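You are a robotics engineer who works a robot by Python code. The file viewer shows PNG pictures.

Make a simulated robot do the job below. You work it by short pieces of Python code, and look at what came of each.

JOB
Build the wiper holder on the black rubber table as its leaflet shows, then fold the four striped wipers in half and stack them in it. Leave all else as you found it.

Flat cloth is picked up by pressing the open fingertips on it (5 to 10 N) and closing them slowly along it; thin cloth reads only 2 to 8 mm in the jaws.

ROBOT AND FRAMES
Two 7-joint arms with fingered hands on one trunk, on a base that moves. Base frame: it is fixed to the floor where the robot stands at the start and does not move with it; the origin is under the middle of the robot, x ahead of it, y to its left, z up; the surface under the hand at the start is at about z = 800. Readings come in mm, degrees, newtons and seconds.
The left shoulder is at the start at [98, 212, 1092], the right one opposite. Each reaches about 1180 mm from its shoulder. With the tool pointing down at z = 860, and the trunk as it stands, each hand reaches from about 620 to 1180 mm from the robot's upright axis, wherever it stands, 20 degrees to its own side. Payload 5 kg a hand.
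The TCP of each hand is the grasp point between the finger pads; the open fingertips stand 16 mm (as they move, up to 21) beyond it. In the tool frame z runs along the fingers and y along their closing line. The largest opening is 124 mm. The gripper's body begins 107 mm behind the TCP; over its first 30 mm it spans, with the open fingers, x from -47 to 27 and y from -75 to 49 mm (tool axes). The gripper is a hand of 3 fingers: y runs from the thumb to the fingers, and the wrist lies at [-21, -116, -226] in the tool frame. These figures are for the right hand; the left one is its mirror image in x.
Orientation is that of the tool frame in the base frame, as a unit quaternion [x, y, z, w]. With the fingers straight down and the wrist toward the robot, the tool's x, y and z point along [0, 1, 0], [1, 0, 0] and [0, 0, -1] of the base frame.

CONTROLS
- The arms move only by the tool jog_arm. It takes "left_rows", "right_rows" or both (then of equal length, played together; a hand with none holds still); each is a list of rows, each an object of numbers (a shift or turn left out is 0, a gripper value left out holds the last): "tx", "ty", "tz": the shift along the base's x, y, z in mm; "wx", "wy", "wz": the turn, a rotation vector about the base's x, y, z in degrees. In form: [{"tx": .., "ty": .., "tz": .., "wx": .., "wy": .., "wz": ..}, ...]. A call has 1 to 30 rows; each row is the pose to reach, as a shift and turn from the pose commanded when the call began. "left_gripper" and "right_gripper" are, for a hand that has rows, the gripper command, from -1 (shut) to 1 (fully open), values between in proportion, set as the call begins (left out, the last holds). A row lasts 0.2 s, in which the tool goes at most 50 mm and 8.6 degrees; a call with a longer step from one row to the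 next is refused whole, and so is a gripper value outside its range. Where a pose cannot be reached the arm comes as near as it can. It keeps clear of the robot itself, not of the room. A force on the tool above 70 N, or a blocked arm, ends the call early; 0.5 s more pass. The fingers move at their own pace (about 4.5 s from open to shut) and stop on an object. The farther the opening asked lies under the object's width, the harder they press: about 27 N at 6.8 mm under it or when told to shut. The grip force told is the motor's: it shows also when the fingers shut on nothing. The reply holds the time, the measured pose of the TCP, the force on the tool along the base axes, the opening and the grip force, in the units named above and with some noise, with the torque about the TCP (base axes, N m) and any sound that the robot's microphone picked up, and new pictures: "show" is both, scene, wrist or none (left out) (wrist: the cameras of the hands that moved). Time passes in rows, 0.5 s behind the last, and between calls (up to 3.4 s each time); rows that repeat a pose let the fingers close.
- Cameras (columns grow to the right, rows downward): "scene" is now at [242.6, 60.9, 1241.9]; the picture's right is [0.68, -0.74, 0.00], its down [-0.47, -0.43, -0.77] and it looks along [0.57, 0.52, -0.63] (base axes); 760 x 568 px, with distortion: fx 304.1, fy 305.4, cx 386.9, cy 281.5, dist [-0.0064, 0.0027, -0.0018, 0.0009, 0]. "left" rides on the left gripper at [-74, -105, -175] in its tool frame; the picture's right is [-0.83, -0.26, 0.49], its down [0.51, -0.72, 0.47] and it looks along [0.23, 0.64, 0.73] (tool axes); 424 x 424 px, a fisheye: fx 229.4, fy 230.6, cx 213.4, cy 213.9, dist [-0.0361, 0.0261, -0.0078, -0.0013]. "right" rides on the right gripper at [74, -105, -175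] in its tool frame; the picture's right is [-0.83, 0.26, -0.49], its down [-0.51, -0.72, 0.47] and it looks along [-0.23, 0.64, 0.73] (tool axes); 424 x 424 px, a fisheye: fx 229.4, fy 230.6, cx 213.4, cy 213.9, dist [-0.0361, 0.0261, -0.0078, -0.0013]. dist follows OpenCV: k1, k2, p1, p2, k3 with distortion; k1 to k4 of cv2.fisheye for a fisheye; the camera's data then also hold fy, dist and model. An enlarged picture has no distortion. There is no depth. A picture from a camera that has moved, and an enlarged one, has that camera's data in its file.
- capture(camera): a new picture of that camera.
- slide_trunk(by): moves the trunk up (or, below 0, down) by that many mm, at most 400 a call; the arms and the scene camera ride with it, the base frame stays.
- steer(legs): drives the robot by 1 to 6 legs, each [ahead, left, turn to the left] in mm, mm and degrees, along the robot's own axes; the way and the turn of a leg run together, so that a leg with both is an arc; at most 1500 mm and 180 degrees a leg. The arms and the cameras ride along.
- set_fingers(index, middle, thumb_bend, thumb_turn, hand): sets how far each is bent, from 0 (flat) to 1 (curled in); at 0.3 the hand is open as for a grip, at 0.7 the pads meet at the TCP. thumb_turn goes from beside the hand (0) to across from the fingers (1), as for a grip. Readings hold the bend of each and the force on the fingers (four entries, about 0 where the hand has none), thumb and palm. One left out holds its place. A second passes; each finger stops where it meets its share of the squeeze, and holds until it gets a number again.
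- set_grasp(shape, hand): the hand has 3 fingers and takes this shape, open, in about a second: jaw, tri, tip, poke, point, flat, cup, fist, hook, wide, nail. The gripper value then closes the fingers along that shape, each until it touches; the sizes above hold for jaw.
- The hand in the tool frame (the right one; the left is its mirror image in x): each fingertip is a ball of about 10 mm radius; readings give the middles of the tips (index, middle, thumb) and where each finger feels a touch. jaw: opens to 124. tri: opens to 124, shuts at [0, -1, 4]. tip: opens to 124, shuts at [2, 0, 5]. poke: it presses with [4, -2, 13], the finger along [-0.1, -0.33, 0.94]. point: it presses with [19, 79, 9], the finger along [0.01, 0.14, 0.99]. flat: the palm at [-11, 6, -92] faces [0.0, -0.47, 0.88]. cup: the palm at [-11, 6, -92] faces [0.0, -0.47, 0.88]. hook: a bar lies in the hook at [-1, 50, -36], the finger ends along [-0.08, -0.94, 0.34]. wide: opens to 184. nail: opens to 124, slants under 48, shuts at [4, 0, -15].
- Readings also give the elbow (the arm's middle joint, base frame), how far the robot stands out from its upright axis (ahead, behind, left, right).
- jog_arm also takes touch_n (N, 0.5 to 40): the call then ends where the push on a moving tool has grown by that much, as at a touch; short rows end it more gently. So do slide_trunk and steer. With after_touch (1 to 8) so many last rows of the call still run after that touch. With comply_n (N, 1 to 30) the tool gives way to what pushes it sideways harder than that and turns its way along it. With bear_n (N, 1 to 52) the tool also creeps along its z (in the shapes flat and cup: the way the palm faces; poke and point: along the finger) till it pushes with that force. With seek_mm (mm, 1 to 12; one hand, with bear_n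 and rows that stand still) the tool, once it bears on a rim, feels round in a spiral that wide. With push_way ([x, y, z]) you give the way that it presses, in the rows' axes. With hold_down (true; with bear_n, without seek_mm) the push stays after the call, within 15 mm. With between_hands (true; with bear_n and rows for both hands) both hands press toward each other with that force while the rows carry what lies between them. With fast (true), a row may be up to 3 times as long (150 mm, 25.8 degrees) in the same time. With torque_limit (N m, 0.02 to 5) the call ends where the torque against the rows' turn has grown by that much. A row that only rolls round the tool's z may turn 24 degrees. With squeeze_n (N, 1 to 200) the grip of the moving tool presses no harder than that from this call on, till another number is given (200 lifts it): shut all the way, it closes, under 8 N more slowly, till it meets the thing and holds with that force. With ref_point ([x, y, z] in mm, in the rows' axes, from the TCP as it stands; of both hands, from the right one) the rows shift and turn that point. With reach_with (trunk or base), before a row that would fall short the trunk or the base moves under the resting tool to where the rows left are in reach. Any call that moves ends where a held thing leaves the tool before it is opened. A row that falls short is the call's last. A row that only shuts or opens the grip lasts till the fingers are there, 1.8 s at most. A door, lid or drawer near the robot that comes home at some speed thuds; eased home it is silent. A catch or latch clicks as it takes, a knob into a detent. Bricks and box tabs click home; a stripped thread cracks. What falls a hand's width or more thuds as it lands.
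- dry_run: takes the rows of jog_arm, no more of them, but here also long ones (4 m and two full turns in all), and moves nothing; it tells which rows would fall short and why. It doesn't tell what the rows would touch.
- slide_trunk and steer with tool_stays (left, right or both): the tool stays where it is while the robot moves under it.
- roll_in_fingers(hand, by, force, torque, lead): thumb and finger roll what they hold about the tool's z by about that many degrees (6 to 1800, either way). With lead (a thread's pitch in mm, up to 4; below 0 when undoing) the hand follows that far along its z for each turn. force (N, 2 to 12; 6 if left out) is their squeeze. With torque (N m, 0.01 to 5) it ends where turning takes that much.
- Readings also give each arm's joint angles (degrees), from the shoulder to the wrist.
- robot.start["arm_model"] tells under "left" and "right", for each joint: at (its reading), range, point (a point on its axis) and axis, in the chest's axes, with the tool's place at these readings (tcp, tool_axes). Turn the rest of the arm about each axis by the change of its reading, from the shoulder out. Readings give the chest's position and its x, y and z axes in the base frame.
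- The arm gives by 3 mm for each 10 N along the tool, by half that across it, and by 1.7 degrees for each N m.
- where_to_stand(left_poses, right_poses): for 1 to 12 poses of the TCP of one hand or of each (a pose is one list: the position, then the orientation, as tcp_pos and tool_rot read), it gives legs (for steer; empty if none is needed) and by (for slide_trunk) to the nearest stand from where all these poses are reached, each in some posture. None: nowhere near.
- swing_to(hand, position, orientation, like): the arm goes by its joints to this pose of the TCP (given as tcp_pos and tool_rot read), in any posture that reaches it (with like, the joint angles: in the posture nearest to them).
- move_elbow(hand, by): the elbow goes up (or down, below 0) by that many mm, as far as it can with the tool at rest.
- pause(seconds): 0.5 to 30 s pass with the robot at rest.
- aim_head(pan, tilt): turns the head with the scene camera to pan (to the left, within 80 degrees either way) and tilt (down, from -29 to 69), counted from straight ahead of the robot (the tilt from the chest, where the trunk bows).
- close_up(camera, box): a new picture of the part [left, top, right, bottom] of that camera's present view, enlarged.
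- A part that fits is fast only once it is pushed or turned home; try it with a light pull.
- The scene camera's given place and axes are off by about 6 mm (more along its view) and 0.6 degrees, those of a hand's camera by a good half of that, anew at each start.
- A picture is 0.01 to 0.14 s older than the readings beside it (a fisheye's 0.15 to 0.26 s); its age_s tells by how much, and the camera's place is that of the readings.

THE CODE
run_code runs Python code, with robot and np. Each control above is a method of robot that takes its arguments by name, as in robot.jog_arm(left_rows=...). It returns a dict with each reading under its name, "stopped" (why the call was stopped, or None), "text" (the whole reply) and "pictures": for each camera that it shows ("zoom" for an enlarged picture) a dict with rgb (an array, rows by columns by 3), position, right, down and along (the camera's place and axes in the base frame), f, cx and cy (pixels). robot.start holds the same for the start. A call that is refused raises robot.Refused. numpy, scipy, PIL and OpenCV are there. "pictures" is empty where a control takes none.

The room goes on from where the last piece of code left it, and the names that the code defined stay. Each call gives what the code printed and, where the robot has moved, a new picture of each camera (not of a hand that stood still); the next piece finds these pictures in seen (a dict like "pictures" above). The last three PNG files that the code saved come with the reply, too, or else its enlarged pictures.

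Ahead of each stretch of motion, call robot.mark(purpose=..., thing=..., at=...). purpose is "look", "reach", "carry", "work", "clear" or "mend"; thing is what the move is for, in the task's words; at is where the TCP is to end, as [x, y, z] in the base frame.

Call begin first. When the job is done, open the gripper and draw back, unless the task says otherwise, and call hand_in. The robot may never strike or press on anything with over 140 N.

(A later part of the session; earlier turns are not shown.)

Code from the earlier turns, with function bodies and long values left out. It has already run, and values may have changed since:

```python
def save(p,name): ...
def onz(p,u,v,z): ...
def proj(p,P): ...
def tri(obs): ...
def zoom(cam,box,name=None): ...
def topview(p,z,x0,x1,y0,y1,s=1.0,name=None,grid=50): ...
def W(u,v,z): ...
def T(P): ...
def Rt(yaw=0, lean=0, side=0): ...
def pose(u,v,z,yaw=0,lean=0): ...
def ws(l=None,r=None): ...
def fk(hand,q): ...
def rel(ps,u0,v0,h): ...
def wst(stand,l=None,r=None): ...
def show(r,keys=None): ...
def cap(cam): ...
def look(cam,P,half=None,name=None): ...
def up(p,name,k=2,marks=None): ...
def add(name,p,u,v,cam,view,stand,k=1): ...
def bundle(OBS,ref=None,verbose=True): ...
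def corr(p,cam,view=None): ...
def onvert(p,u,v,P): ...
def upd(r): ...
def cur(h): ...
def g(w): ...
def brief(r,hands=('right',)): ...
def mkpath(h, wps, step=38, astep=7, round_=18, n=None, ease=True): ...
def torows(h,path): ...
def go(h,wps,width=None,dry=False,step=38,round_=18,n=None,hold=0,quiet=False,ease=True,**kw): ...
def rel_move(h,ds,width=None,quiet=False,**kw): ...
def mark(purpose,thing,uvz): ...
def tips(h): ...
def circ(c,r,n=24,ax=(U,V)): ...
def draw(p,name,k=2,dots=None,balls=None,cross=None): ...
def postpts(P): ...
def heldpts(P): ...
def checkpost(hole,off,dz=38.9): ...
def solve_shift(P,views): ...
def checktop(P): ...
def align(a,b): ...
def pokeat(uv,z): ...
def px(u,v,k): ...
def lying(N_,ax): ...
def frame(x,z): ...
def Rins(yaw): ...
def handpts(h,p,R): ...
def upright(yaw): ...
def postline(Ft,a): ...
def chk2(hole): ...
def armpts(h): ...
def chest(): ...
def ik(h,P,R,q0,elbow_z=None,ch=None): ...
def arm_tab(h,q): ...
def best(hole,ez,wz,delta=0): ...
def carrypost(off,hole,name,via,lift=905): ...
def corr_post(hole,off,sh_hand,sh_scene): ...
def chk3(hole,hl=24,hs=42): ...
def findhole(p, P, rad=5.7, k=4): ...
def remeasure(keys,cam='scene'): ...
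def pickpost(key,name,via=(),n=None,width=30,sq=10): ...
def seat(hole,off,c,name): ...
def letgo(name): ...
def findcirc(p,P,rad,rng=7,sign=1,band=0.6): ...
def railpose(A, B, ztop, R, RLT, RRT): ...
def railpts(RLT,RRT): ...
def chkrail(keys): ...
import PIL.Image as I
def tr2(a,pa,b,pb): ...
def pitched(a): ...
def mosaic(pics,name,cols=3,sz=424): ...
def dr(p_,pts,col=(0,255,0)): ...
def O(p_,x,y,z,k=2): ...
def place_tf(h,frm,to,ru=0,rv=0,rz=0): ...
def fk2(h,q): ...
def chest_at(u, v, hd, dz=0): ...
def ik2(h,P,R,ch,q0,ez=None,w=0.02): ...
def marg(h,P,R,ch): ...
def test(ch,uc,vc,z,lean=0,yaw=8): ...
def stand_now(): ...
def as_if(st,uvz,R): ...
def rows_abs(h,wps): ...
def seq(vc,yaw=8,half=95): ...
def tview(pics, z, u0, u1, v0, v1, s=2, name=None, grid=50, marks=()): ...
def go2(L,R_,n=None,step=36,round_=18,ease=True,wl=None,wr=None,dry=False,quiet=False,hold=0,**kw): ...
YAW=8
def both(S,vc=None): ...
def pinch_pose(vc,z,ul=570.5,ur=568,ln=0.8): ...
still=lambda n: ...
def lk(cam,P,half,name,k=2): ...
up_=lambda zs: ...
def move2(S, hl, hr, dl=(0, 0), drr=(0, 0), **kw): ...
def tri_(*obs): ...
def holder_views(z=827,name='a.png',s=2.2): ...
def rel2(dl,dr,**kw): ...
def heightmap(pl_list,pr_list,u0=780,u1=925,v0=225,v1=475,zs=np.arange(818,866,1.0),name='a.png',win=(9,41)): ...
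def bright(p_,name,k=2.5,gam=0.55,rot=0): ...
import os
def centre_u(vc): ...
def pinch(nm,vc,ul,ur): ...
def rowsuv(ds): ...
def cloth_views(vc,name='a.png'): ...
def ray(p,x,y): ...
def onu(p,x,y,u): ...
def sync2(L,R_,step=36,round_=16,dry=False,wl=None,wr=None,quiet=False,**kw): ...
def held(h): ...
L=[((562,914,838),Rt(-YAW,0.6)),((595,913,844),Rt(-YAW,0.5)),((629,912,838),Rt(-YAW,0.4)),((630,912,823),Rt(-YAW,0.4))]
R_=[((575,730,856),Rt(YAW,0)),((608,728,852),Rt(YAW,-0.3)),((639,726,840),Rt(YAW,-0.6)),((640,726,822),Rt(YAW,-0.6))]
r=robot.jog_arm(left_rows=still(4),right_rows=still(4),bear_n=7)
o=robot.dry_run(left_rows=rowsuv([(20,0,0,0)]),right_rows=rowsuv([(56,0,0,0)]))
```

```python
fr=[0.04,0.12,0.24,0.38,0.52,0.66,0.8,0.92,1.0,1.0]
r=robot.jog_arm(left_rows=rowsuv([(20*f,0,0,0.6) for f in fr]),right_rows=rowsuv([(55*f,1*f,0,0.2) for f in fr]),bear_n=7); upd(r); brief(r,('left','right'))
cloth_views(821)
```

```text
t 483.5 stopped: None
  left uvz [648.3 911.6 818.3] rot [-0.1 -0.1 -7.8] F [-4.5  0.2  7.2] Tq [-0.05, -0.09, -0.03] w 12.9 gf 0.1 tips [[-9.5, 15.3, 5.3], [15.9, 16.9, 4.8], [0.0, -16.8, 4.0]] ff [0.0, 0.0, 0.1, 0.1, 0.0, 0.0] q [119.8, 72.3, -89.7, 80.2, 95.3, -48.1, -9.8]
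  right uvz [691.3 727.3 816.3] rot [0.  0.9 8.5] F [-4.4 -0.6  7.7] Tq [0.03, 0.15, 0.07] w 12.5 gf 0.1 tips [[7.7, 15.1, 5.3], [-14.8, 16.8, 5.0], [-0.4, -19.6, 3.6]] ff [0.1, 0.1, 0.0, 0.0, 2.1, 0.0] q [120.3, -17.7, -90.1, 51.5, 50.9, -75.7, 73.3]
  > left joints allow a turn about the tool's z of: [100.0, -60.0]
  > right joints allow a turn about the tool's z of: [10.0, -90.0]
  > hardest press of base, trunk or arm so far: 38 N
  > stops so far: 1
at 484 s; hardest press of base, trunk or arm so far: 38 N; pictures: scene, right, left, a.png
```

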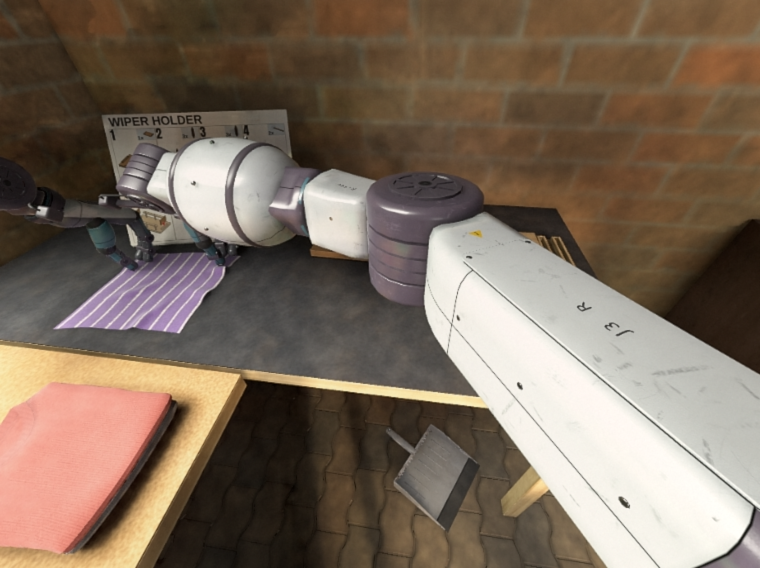

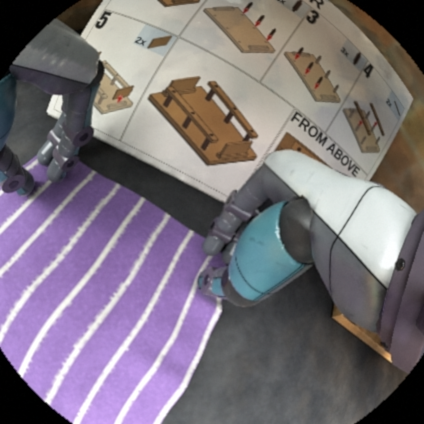

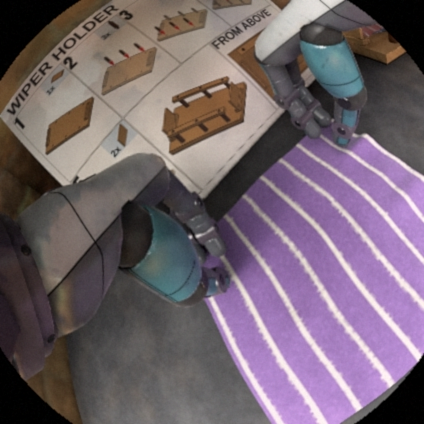

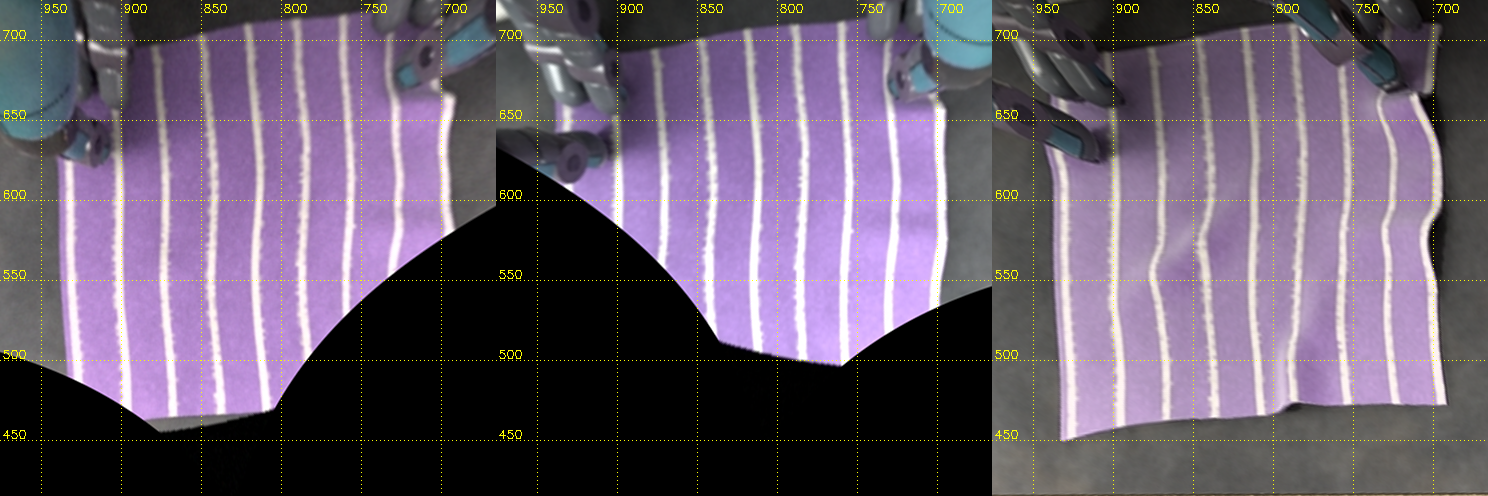

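```python
r=robot.jog_arm(right_rows=rowsuv([(2,0,0,0.5),(5,0,0,0.8),(8,0,0,0.8),(10,0,0,0.8)]),bear_n=6); upd(r); brief(r,('right',))
mark('reach','purple wiper',(575,908,818))
r=rel2([(-1,0,4),(-2,0,11),(-6,0,18),(-18,0,23),(-36,-1,24),(-52,-2,24),(-62,-3,22),(-67,-3,20)],[(-1,0,4),(-2,0,11),(-8,0,19),(-26,0,25),(-54,0,26),(-80,0,26),(-96,0,24),(-104,0,22)],left_gripper=g(56),right_gripper=g(56)); brief(r,('left','right'))
cloth_views(821)
pl=corr(cap('left'),'left'); pr=corr(cap('right'),'right')
Zm,q_,us,vs=heightmap(pl,pr,450,720,740,900,zs=np.arange(794,830,1.0),win=(7,35))
vi=[np.argmin(abs(vs-v)) for v in (890,870,845,815,785,757,745)]
print('   v',vs[vi].round())
for u in range(690,470,-12):
    i=np.argmin(abs(us-u)); print(u,Zm[i,vi],q_[i,vi].round(1))
```

```text
t 484.9 stopped: None
  right uvz [701.3 727.6 816.7] rot [0.3 1.6 8.1] F [-5.2  0.9  7.4] Tq [0.04, 0.05, 0.11] w 14.5 gf 0.1 tips [[9.3, 17.0, 5.2], [-16.1, 16.3, 5.1], [0.7, -18.2, 2.5]] ff [0.0, 0.0, 0.1, 0.0, 0.0, 0.0] q [120.1, -18.4, -89.4, 48.6, 51.6, -74.9, 71.4]
  > right joints allow a turn about the tool's z of: [10.0, -80.0]
  > hardest press of base, trunk or arm so far: 38 N
  > stops so far: 1
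t 487.0 stopped: None
  left uvz [583.7 908.8 833.1] rot [ 0.   0.2 -7.7] F [-0.3  0.1  0.2] Tq [0.0, -0.04, 0.0] w 56.4 gf 0.0 tips [[-7.4, 37.9, 4.5], [15.1, 37.7, 5.2], [-0.5, -38.9, 4.0]] ff [0.0, 0.1, 0.0, 0.0, 0.0, 0.0] q [119.8, 80.6, -88.2, 90.7, 93.0, -49.4, -6.7]
  right uvz [601.5 726.3 834.6] rot [0.1 1.6 8. ] F [-0.  -0.1  0. ] Tq [0.01, 0.01, 0.04] w 56.8 gf 0.0 tips [[8.5, 38.1, 5.1], [-15.7, 38.4, 5.2], [-0.6, -38.5, 3.1]] ff [0.0, 0.1, 0.0, 0.1, 0.0, 0.0] q [121.3, -14.8, -89.4, 67.9, 50.5, -85.2, 83.7]
  > left joints allow a turn about the tool's z of: [150.0, -50.0]
  > right joints allow a turn about the tool's z of: [20.0, -120.0]
  > hardest press of base, trunk or arm so far: 38 N
  > stops so far: 1
   v [890. 870. 845. 815. 785. 757. 745.]
690 [801. 799. 800. 802. 803. 805. 815.] [0.8 1.  1.  1.  1.  1.  1. ]
678 [810. 799. 800. 801. 803. 805. 820.] [0.9 1.  1.  1.  1.  1.  0.9]
666 [809. 799. 801. 801. 803. 804. 824.] [0.9 1.  1.  1.  1.  1.  0.9]
654 [798. 800. 800. 802. 803. 804. 829.] [0.9 1.  1.  1.  1.  1.  0.9]
642 [803. 799. 802. 803. 803. 804. 805.] [0.9 1.  1.  1.  1.  1.  1. ]
630 [798. 800. 802. 803. 803. 803. 804.] [1. 1. 1. 1. 1. 1. 1.]
618 [803. 804. 801. 802. 802. 803. 804.] [1. 1. 1. 1. 1. 1. 1.]
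606 [807. 803. 801. 802. 803. 804. 806.] [1. 1. 1. 1. 1. 1. 1.]
594 [800. 800. 804. 802. 803. 803. 804.] [1. 1. 1. 1. 1. 1. 1.]
582 [799. 801. 805. 801. 804. 804. 804.] [1. 1. 1. 1. 1. 1. 1.]
570 [800. 804. 804. 802. 805. 805. 806.] [1. 1. 1. 1. 1. 1. 1.]
558 [800. 803. 802. 803. 805. 805. 805.] [1. 1. 1. 1. 1. 1. 1.]
546 [802. 802. 802. 804. 808. 805. 805.] [1. 1. 1. 1. 1. 1. 1.]
534 [801. 803. 803. 803. 810. 804. 804.] [1. 1. 1. 1. 1. 1. 1.]
522 [802. 802. 803. 804. 814. 806. 806.] [1. 1. 1. 1. 1. 1. 1.]
510 [802. 803. 802. 804. 816. 806. 805.] [1.  1.  1.  1.  1.  0.9 1. ]
498 [802. 803. 802. 804. 816. 809. 806.] [1.  1.  1.  1.  0.9 0.8 0.8]
486 [802. 804. 802. 804. 808. 829. 829.] [ 1.   1.   1.   0.9  0.3  0.2 -0.1]
474 [794. 813. 829. 798. 825. 829. 795.] [ 0.7  0.7  0.3  0.1  0.3 -0.2  0.1]
at 487 s; hardest press of base, trunk or arm so far: 38 N; pictures: scene, right, left, a.png
```

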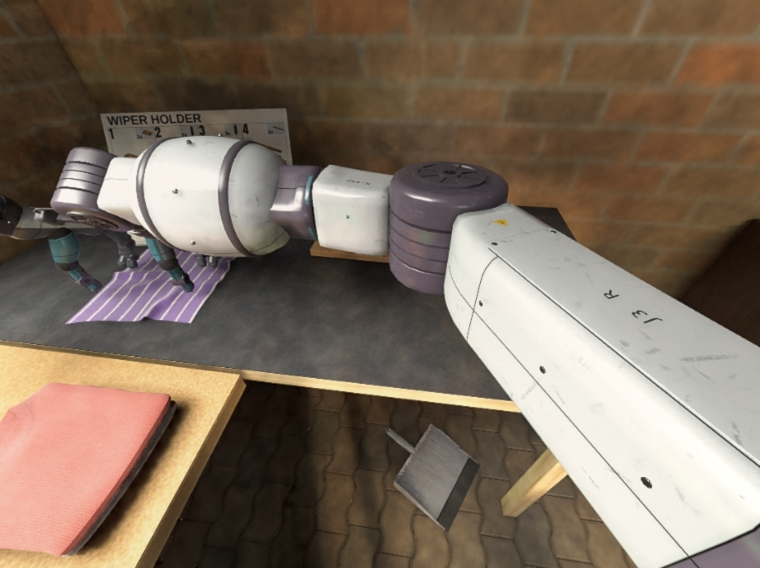

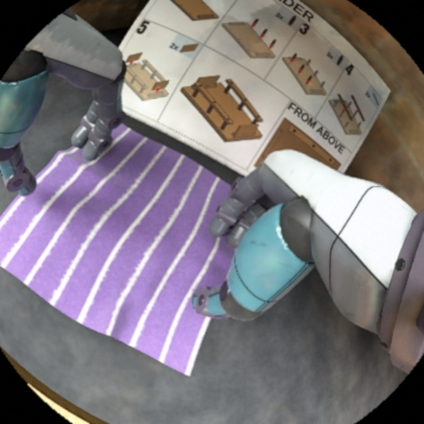

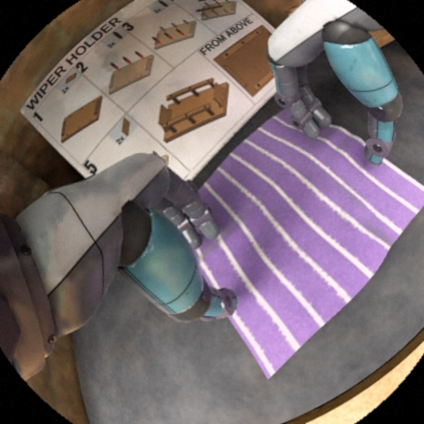

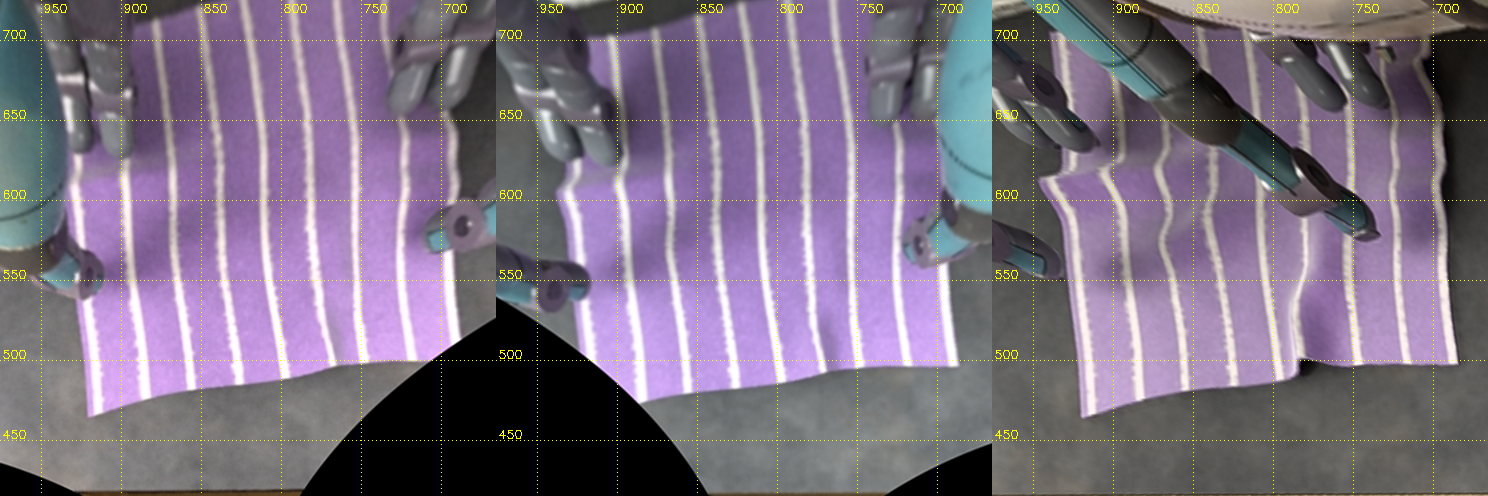

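```python
def cviews(u0,u1,v0,v1,name='a.png',s=2.2):
    pl=corr(cap('left'),'left'); pr=corr(cap('right'),'right'); ps=corr(look('scene',W((u0+u1)/2,(v0+v1)/2,804),130),'scene')
    ims=[]
    for p_ in (pl,pr,ps):
        tview(p_,803.5,u0,u1,v0,v1,s,'t.png'); ims.append(np.array(I.open('t.png')))
    I.fromarray(np.vstack([np.hstack(ims[:2]),np.hstack([ims[2],0*ims[2]])])).save(name); os.remove('t.png')
cviews(450,770,660,970)
p3=lk('right',(600,907,808),60,'b.png',2)
p2=lk('left',(620,720,808),60,'c.png',2)
```

```text
Traceback (most recent call last):
  File "code220", line 7, in <module>
    cviews(450,770,660,970)
    ~~~~~~^^^^^^^^^^^^^^^^^
  File "code220", line 5, in cviews
    tview(p_,803.5,u0,u1,v0,v1,s,'t.png'); ims.append(np.array(I.open('t.png')))
    ~~~~~^^^^^^^^^^^^^^^^^^^^^^^^^^^^^^^^
  File "code146", line 12, in tview
    y=int((u1-u)*s); im[y,::4]=(255,255,0); cv2.putText(im,str(int(u)),(2,y-2),0,0.4,(255,255,0),1)
                     ~~^^^^^^^
IndexError: index 704 is out of bounds for axis 0 with size 704
at 487 s; hardest press of base, trunk or arm so far: 38 N; pictures: 1354_zoom.png
```

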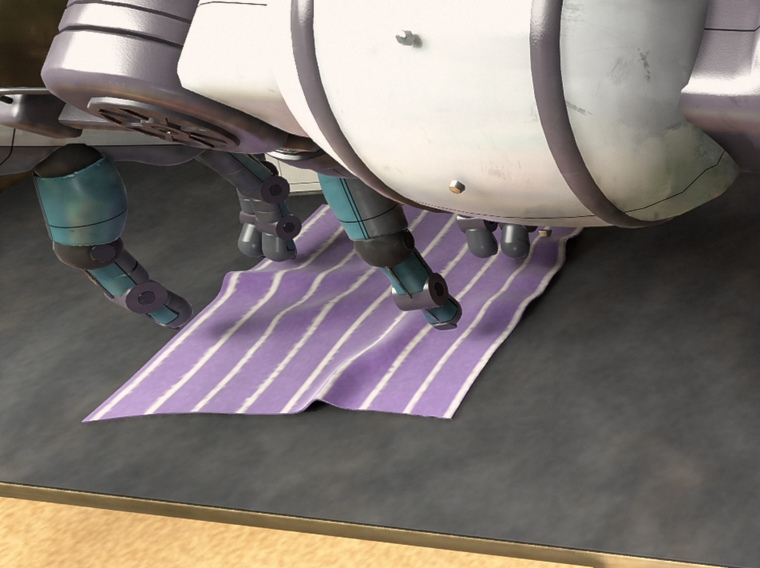

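```python
cviews(445,770,660,970)
p3=lk('right',(600,907,808),60,'b.png',2)
p2=lk('left',(620,720,808),60,'c.png',2)
```

```text
at 487 s; hardest press of base, trunk or arm so far: 38 N; pictures: a.png, b.png, c.png
```

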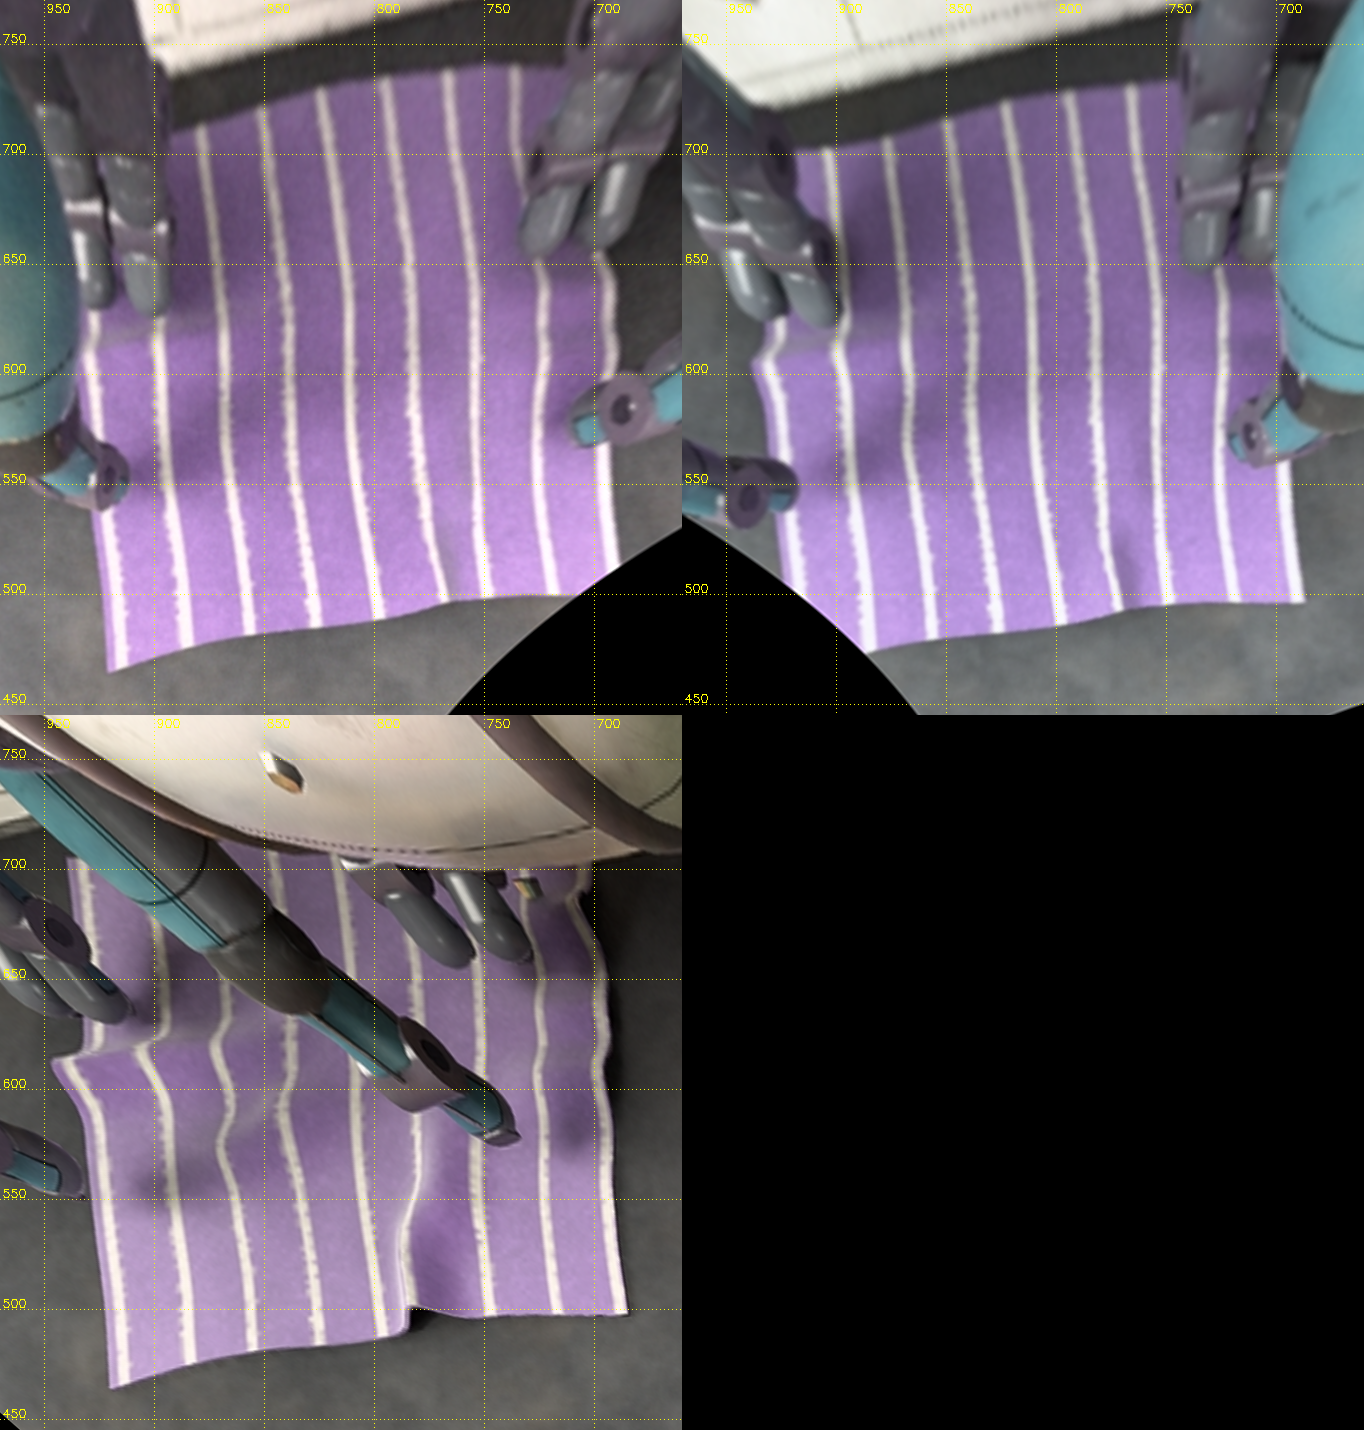

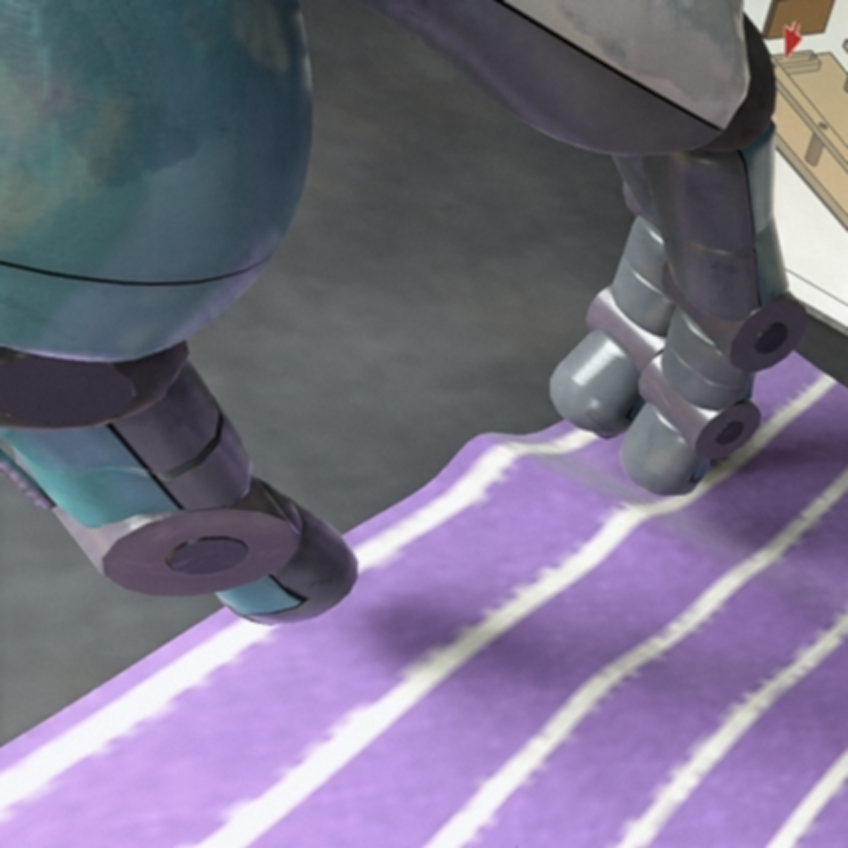

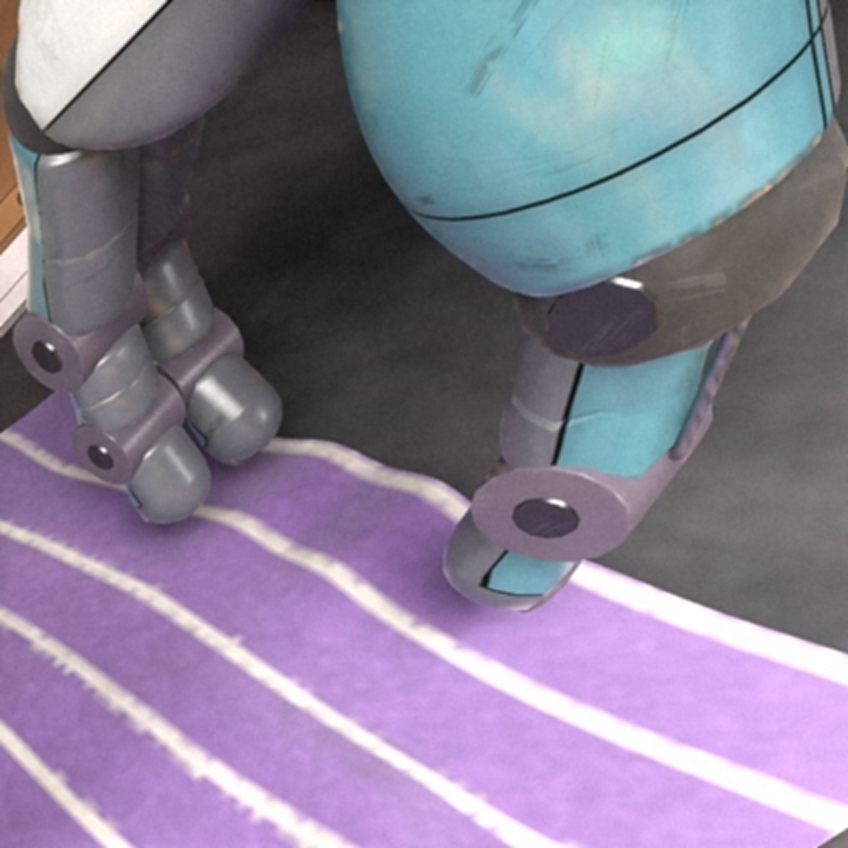

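```python
mark('reach','purple wiper',(591,901,818))
L=[((590,902,833),Rt(-2,0.7)),((591,901,823),Rt(-1,0.8))]
R_=[((613,723.5,833),Rt(14,0.0)),((615.5,723,821.5),Rt(15,0.0))]
r=sync2(L,R_,step=7,round_=3,wl=63,wr=63,quiet=True)
print(r['stopped'],r['left_torque'],r['right_torque'],r['left_wrist_force'],r['right_wrist_force'])
r=robot.jog_arm(left_rows=still(5),right_rows=still(5),bear_n=7.5); upd(r); brief(r,('left','right'))
cviews(445,770,660,970)
```

```text
elbows [  31.  931. 1088.] [ 467.  233. 1061.]
None [-0.03, -0.06, -0.01] [0.05, 0.06, 0.07] [-0.4, 0.2, 0.1] [0.3, -0.5, 0.2]
t 489.9 stopped: None
  left uvz [590.9 900.9 818.3] rot [ 0.2 -0.8 -1.2] F [-0.7 -0.4  8.9] Tq [-0.01, 0.22, 0.01] w 62.7 gf 0.1 tips [[-9.0, 41.6, 4.9], [15.0, 41.1, 4.3], [0.3, -42.8, 2.9]] ff [0.1, 0.1, 0.1, 0.1, 1.8, 0.1] q [118.2, 80.2, -88.7, 92.9, 84.7, -46.6, 5.8]
  right uvz [614.4 722.9 816.3] rot [-0.  -0.2 14.9] F [0.9 0.3 7.3] Tq [-0.01, 0.02, 0.08] w 62.4 gf 0.1 tips [[8.0, 41.3, 4.9], [-16.3, 41.2, 4.9], [0.3, -41.5, 2.4]] ff [0.0, 0.0, 0.0, 0.0, 0.0, 0.0] q [120.1, -12.8, -91.1, 68.9, 48.9, -79.2, 78.5]
  > left joints allow a turn about the tool's z of: [160.0, -90.0]
  > right joints allow a turn about the tool's z of: [30.0, -110.0]
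  > hardest press of base, trunk or arm so far: 38 N
  > stops so far: 1
at 490 s; hardest press of base, trunk or arm so far: 38 N; pictures: scene, right, left, a.png
```

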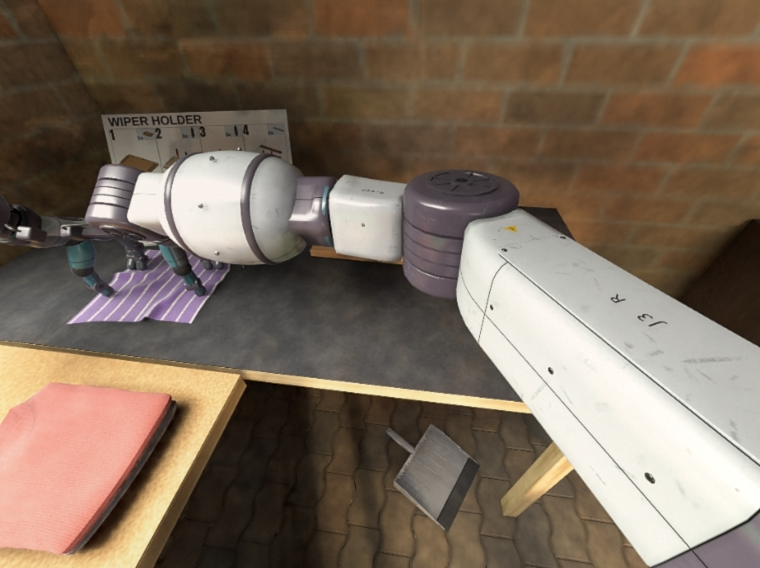

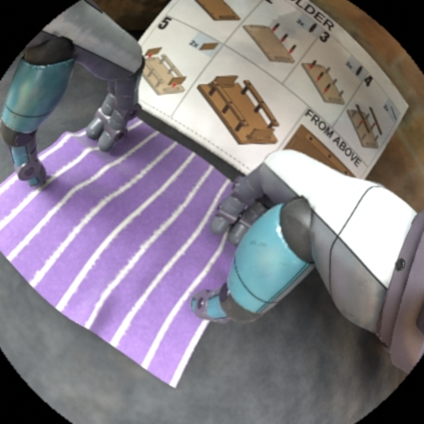

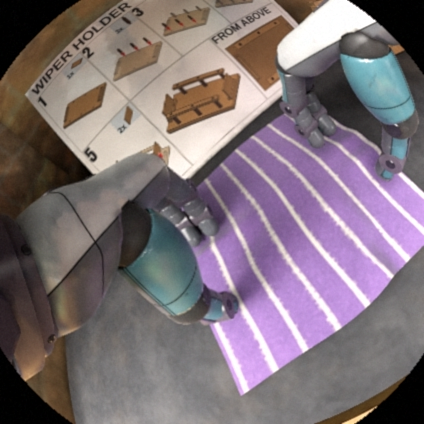

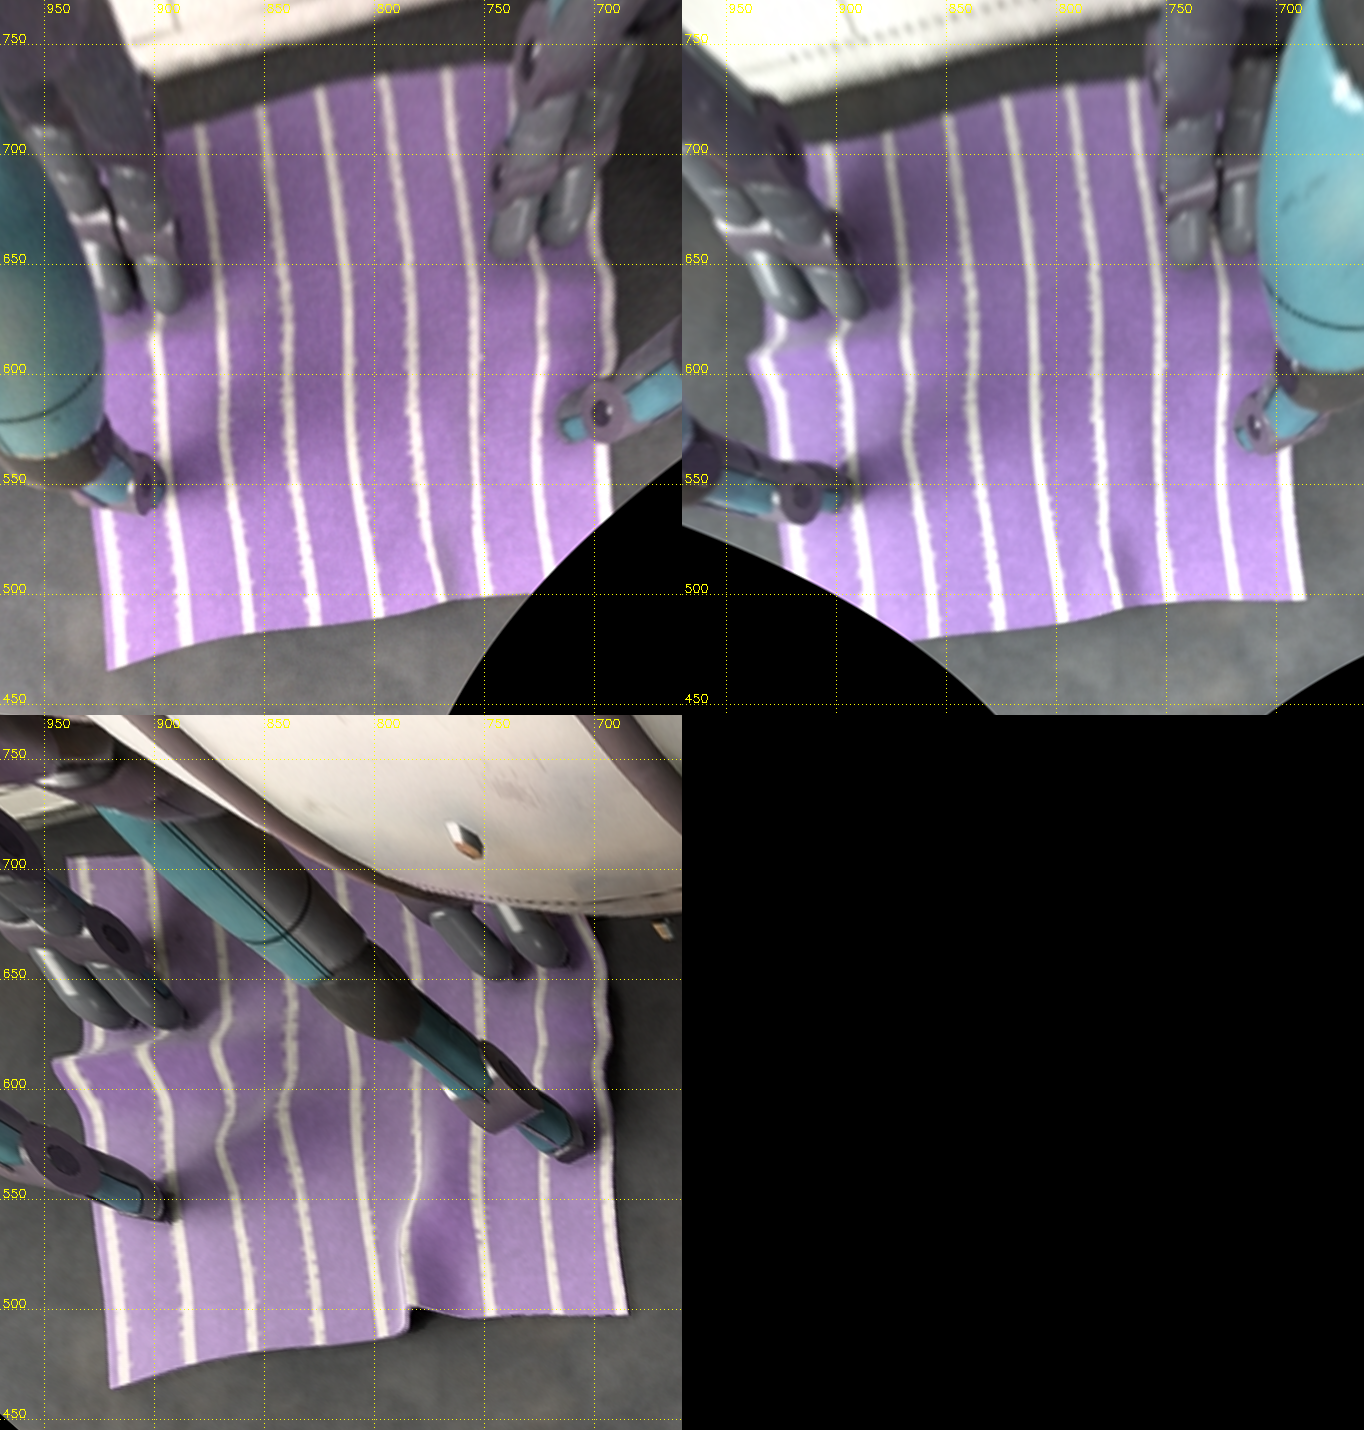

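```python
mark('work','purple wiper',(591,901,818))
r=robot.jog_arm(left_rows=rowsuv([(0,0,0,0.2)]*13),right_rows=rowsuv([(0,0,0,-0.15)]*13),left_gripper=-1,right_gripper=-1,bear_n=7.5,squeeze_n=20); upd(r); brief(r,('left','right'))
print(held('left'),held('right'))
cviews(445,770,660,970)
p2=lk('left',(615,728,815),40,'b.png',1)
p3=lk('right',(591,895,815),40,'c.png',1)
```

```text
t 493.1 stopped: None
  left uvz [589.7 901.3 818.1] rot [ 0.  -0.6 -1. ] F [-3.6  0.4  5.3] Tq [-0.11, 0.14, -0.03] w 23.8 gf 19.9 tips [[-8.1, 2.1, 3.8], [15.2, 19.6, 4.4], [-0.1, -35.2, 2.9]] ff [0.0, 0.1, 0.0, 0.0, 0.1, 0.1] q [118.1, 80.3, -88.5, 92.9, 84.9, -46.9, 5.9]
  right uvz [615.5 723.4 814. ] rot [ 0.  -0.4 14.9] F [ 3.4 -0.5  6.7] Tq [0.05, 0.06, 0.05] w 22.4 gf 20.3 tips [[8.3, 5.4, 1.5], [-14.6, 22.4, 2.3], [0.5, -13.0, -0.1]] ff [0.0, 0.1, 0.0, 0.1, 0.0, 0.1] q [120.0, -12.9, -91.3, 68.8, 48.5, -79.0, 78.5]
  > left joints allow a turn about the tool's z of: [160.0, -90.0]
  > right joints allow a turn about the tool's z of: [30.0, -110.0]
  > hardest press of base, trunk or arm so far: 38 N
  > stops so far: 1
[38.2 56.9] [20.  38.6]
at 495 s; hardest press of base, trunk or arm so far: 38 N; pictures: scene, right, left, a.png, b.png, c.png
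```

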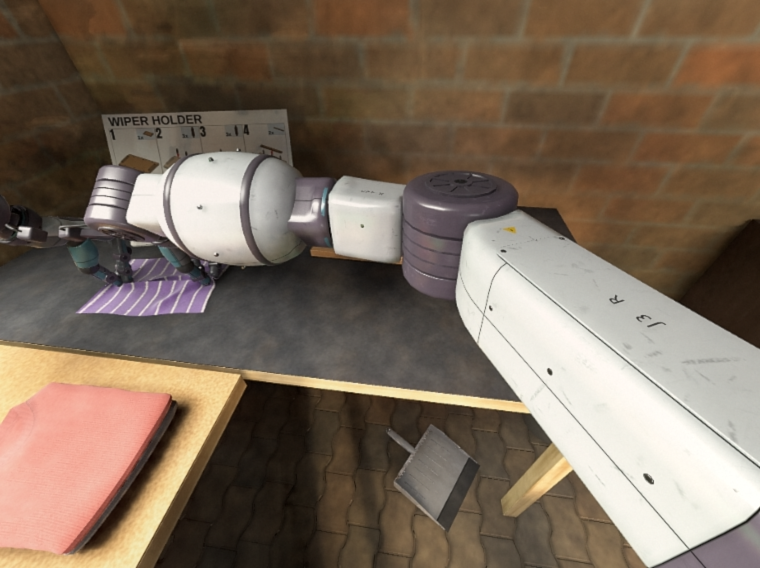

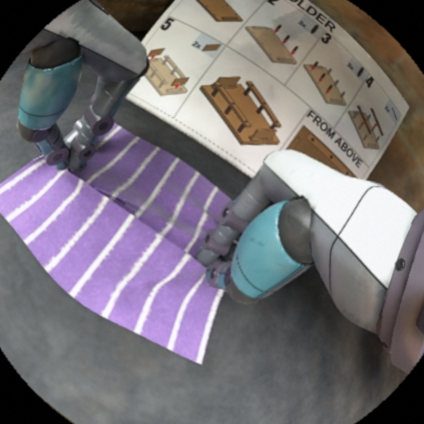

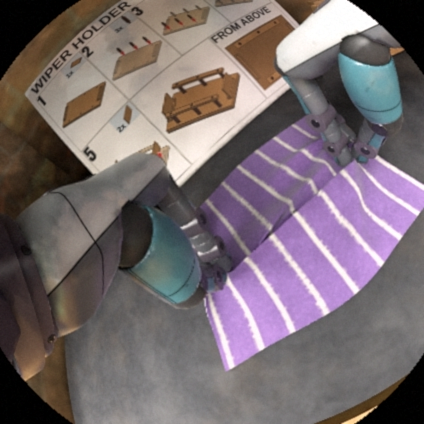

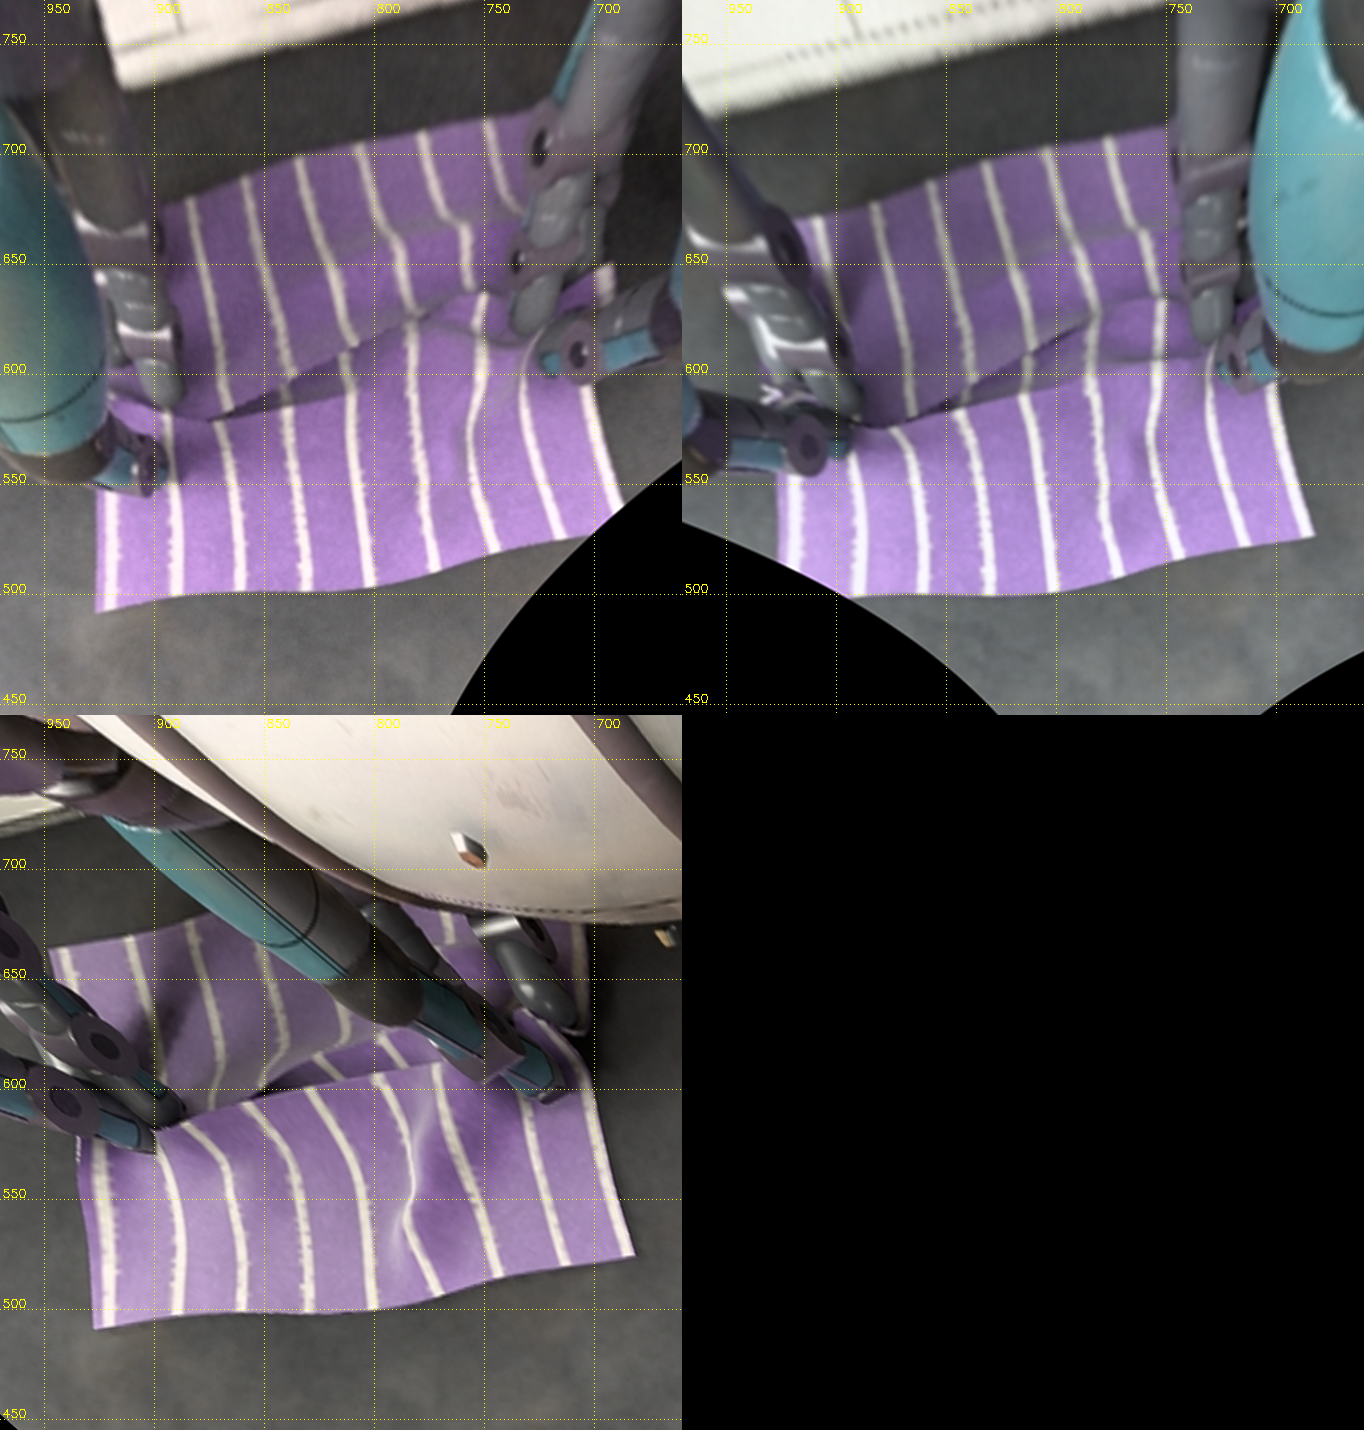

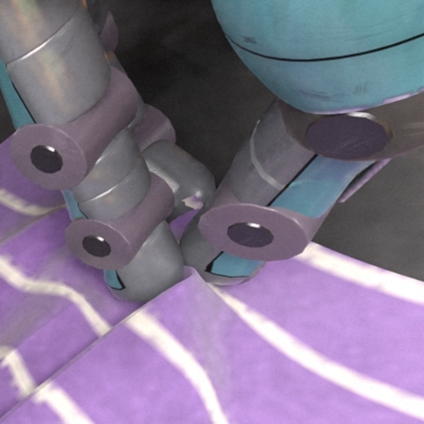

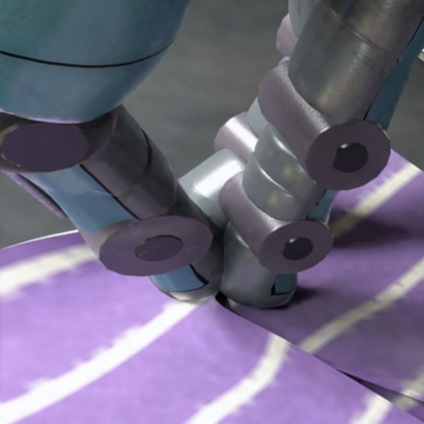

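```python
r=robot.pause(seconds=0.5); upd(r); brief(r,('left','right')); print(held('left'),held('right'))
cviews(445,770,660,970)
p2=lk('left',(615,740,815),40,'b.png',2)
p3=lk('right',(585,885,815),40,'c.png',2)
```

```text
t 495.8 stopped: None
  left uvz [590.7 900.4 817.5] rot [ 0.1 -0.7 -1.1] F [0.6 0.2 3.6] Tq [-0.04, -0.01, -0.02] w 1.7 gf 20.6 tips [[-9.6, -3.4, 3.1], [15.5, 3.1, 3.1], [0.6, -13.4, 1.6]] ff [0.0, 0.0, 0.0, 0.0, 0.1, 0.1] q [118.0, 80.2, -88.6, 93.0, 84.7, -46.7, 6.0]
  right uvz [612.3 725.9 815.3] rot [ 0.4 -0.3 15.2] F [-4.4  3.8  9. ] Tq [0.14, 0.13, 0.1] w 2.6 gf 20.2 tips [[9.1, 1.8, 4.4], [-16.0, 12.0, 2.9], [-5.0, -11.0, 2.3]] ff [0.0, 0.0, 0.0, 0.0, 0.0, 0.0] q [120.0, -12.9, -91.1, 69.1, 48.6, -78.9, 78.6]
  > hardest press of base, trunk or arm so far: 38 N
  > stops so far: 1
[14.4 22.3] [19.2 25.5]
at 496 s; hardest press of base, trunk or arm so far: 38 N; pictures: scene, a.png, b.png, c.png
```

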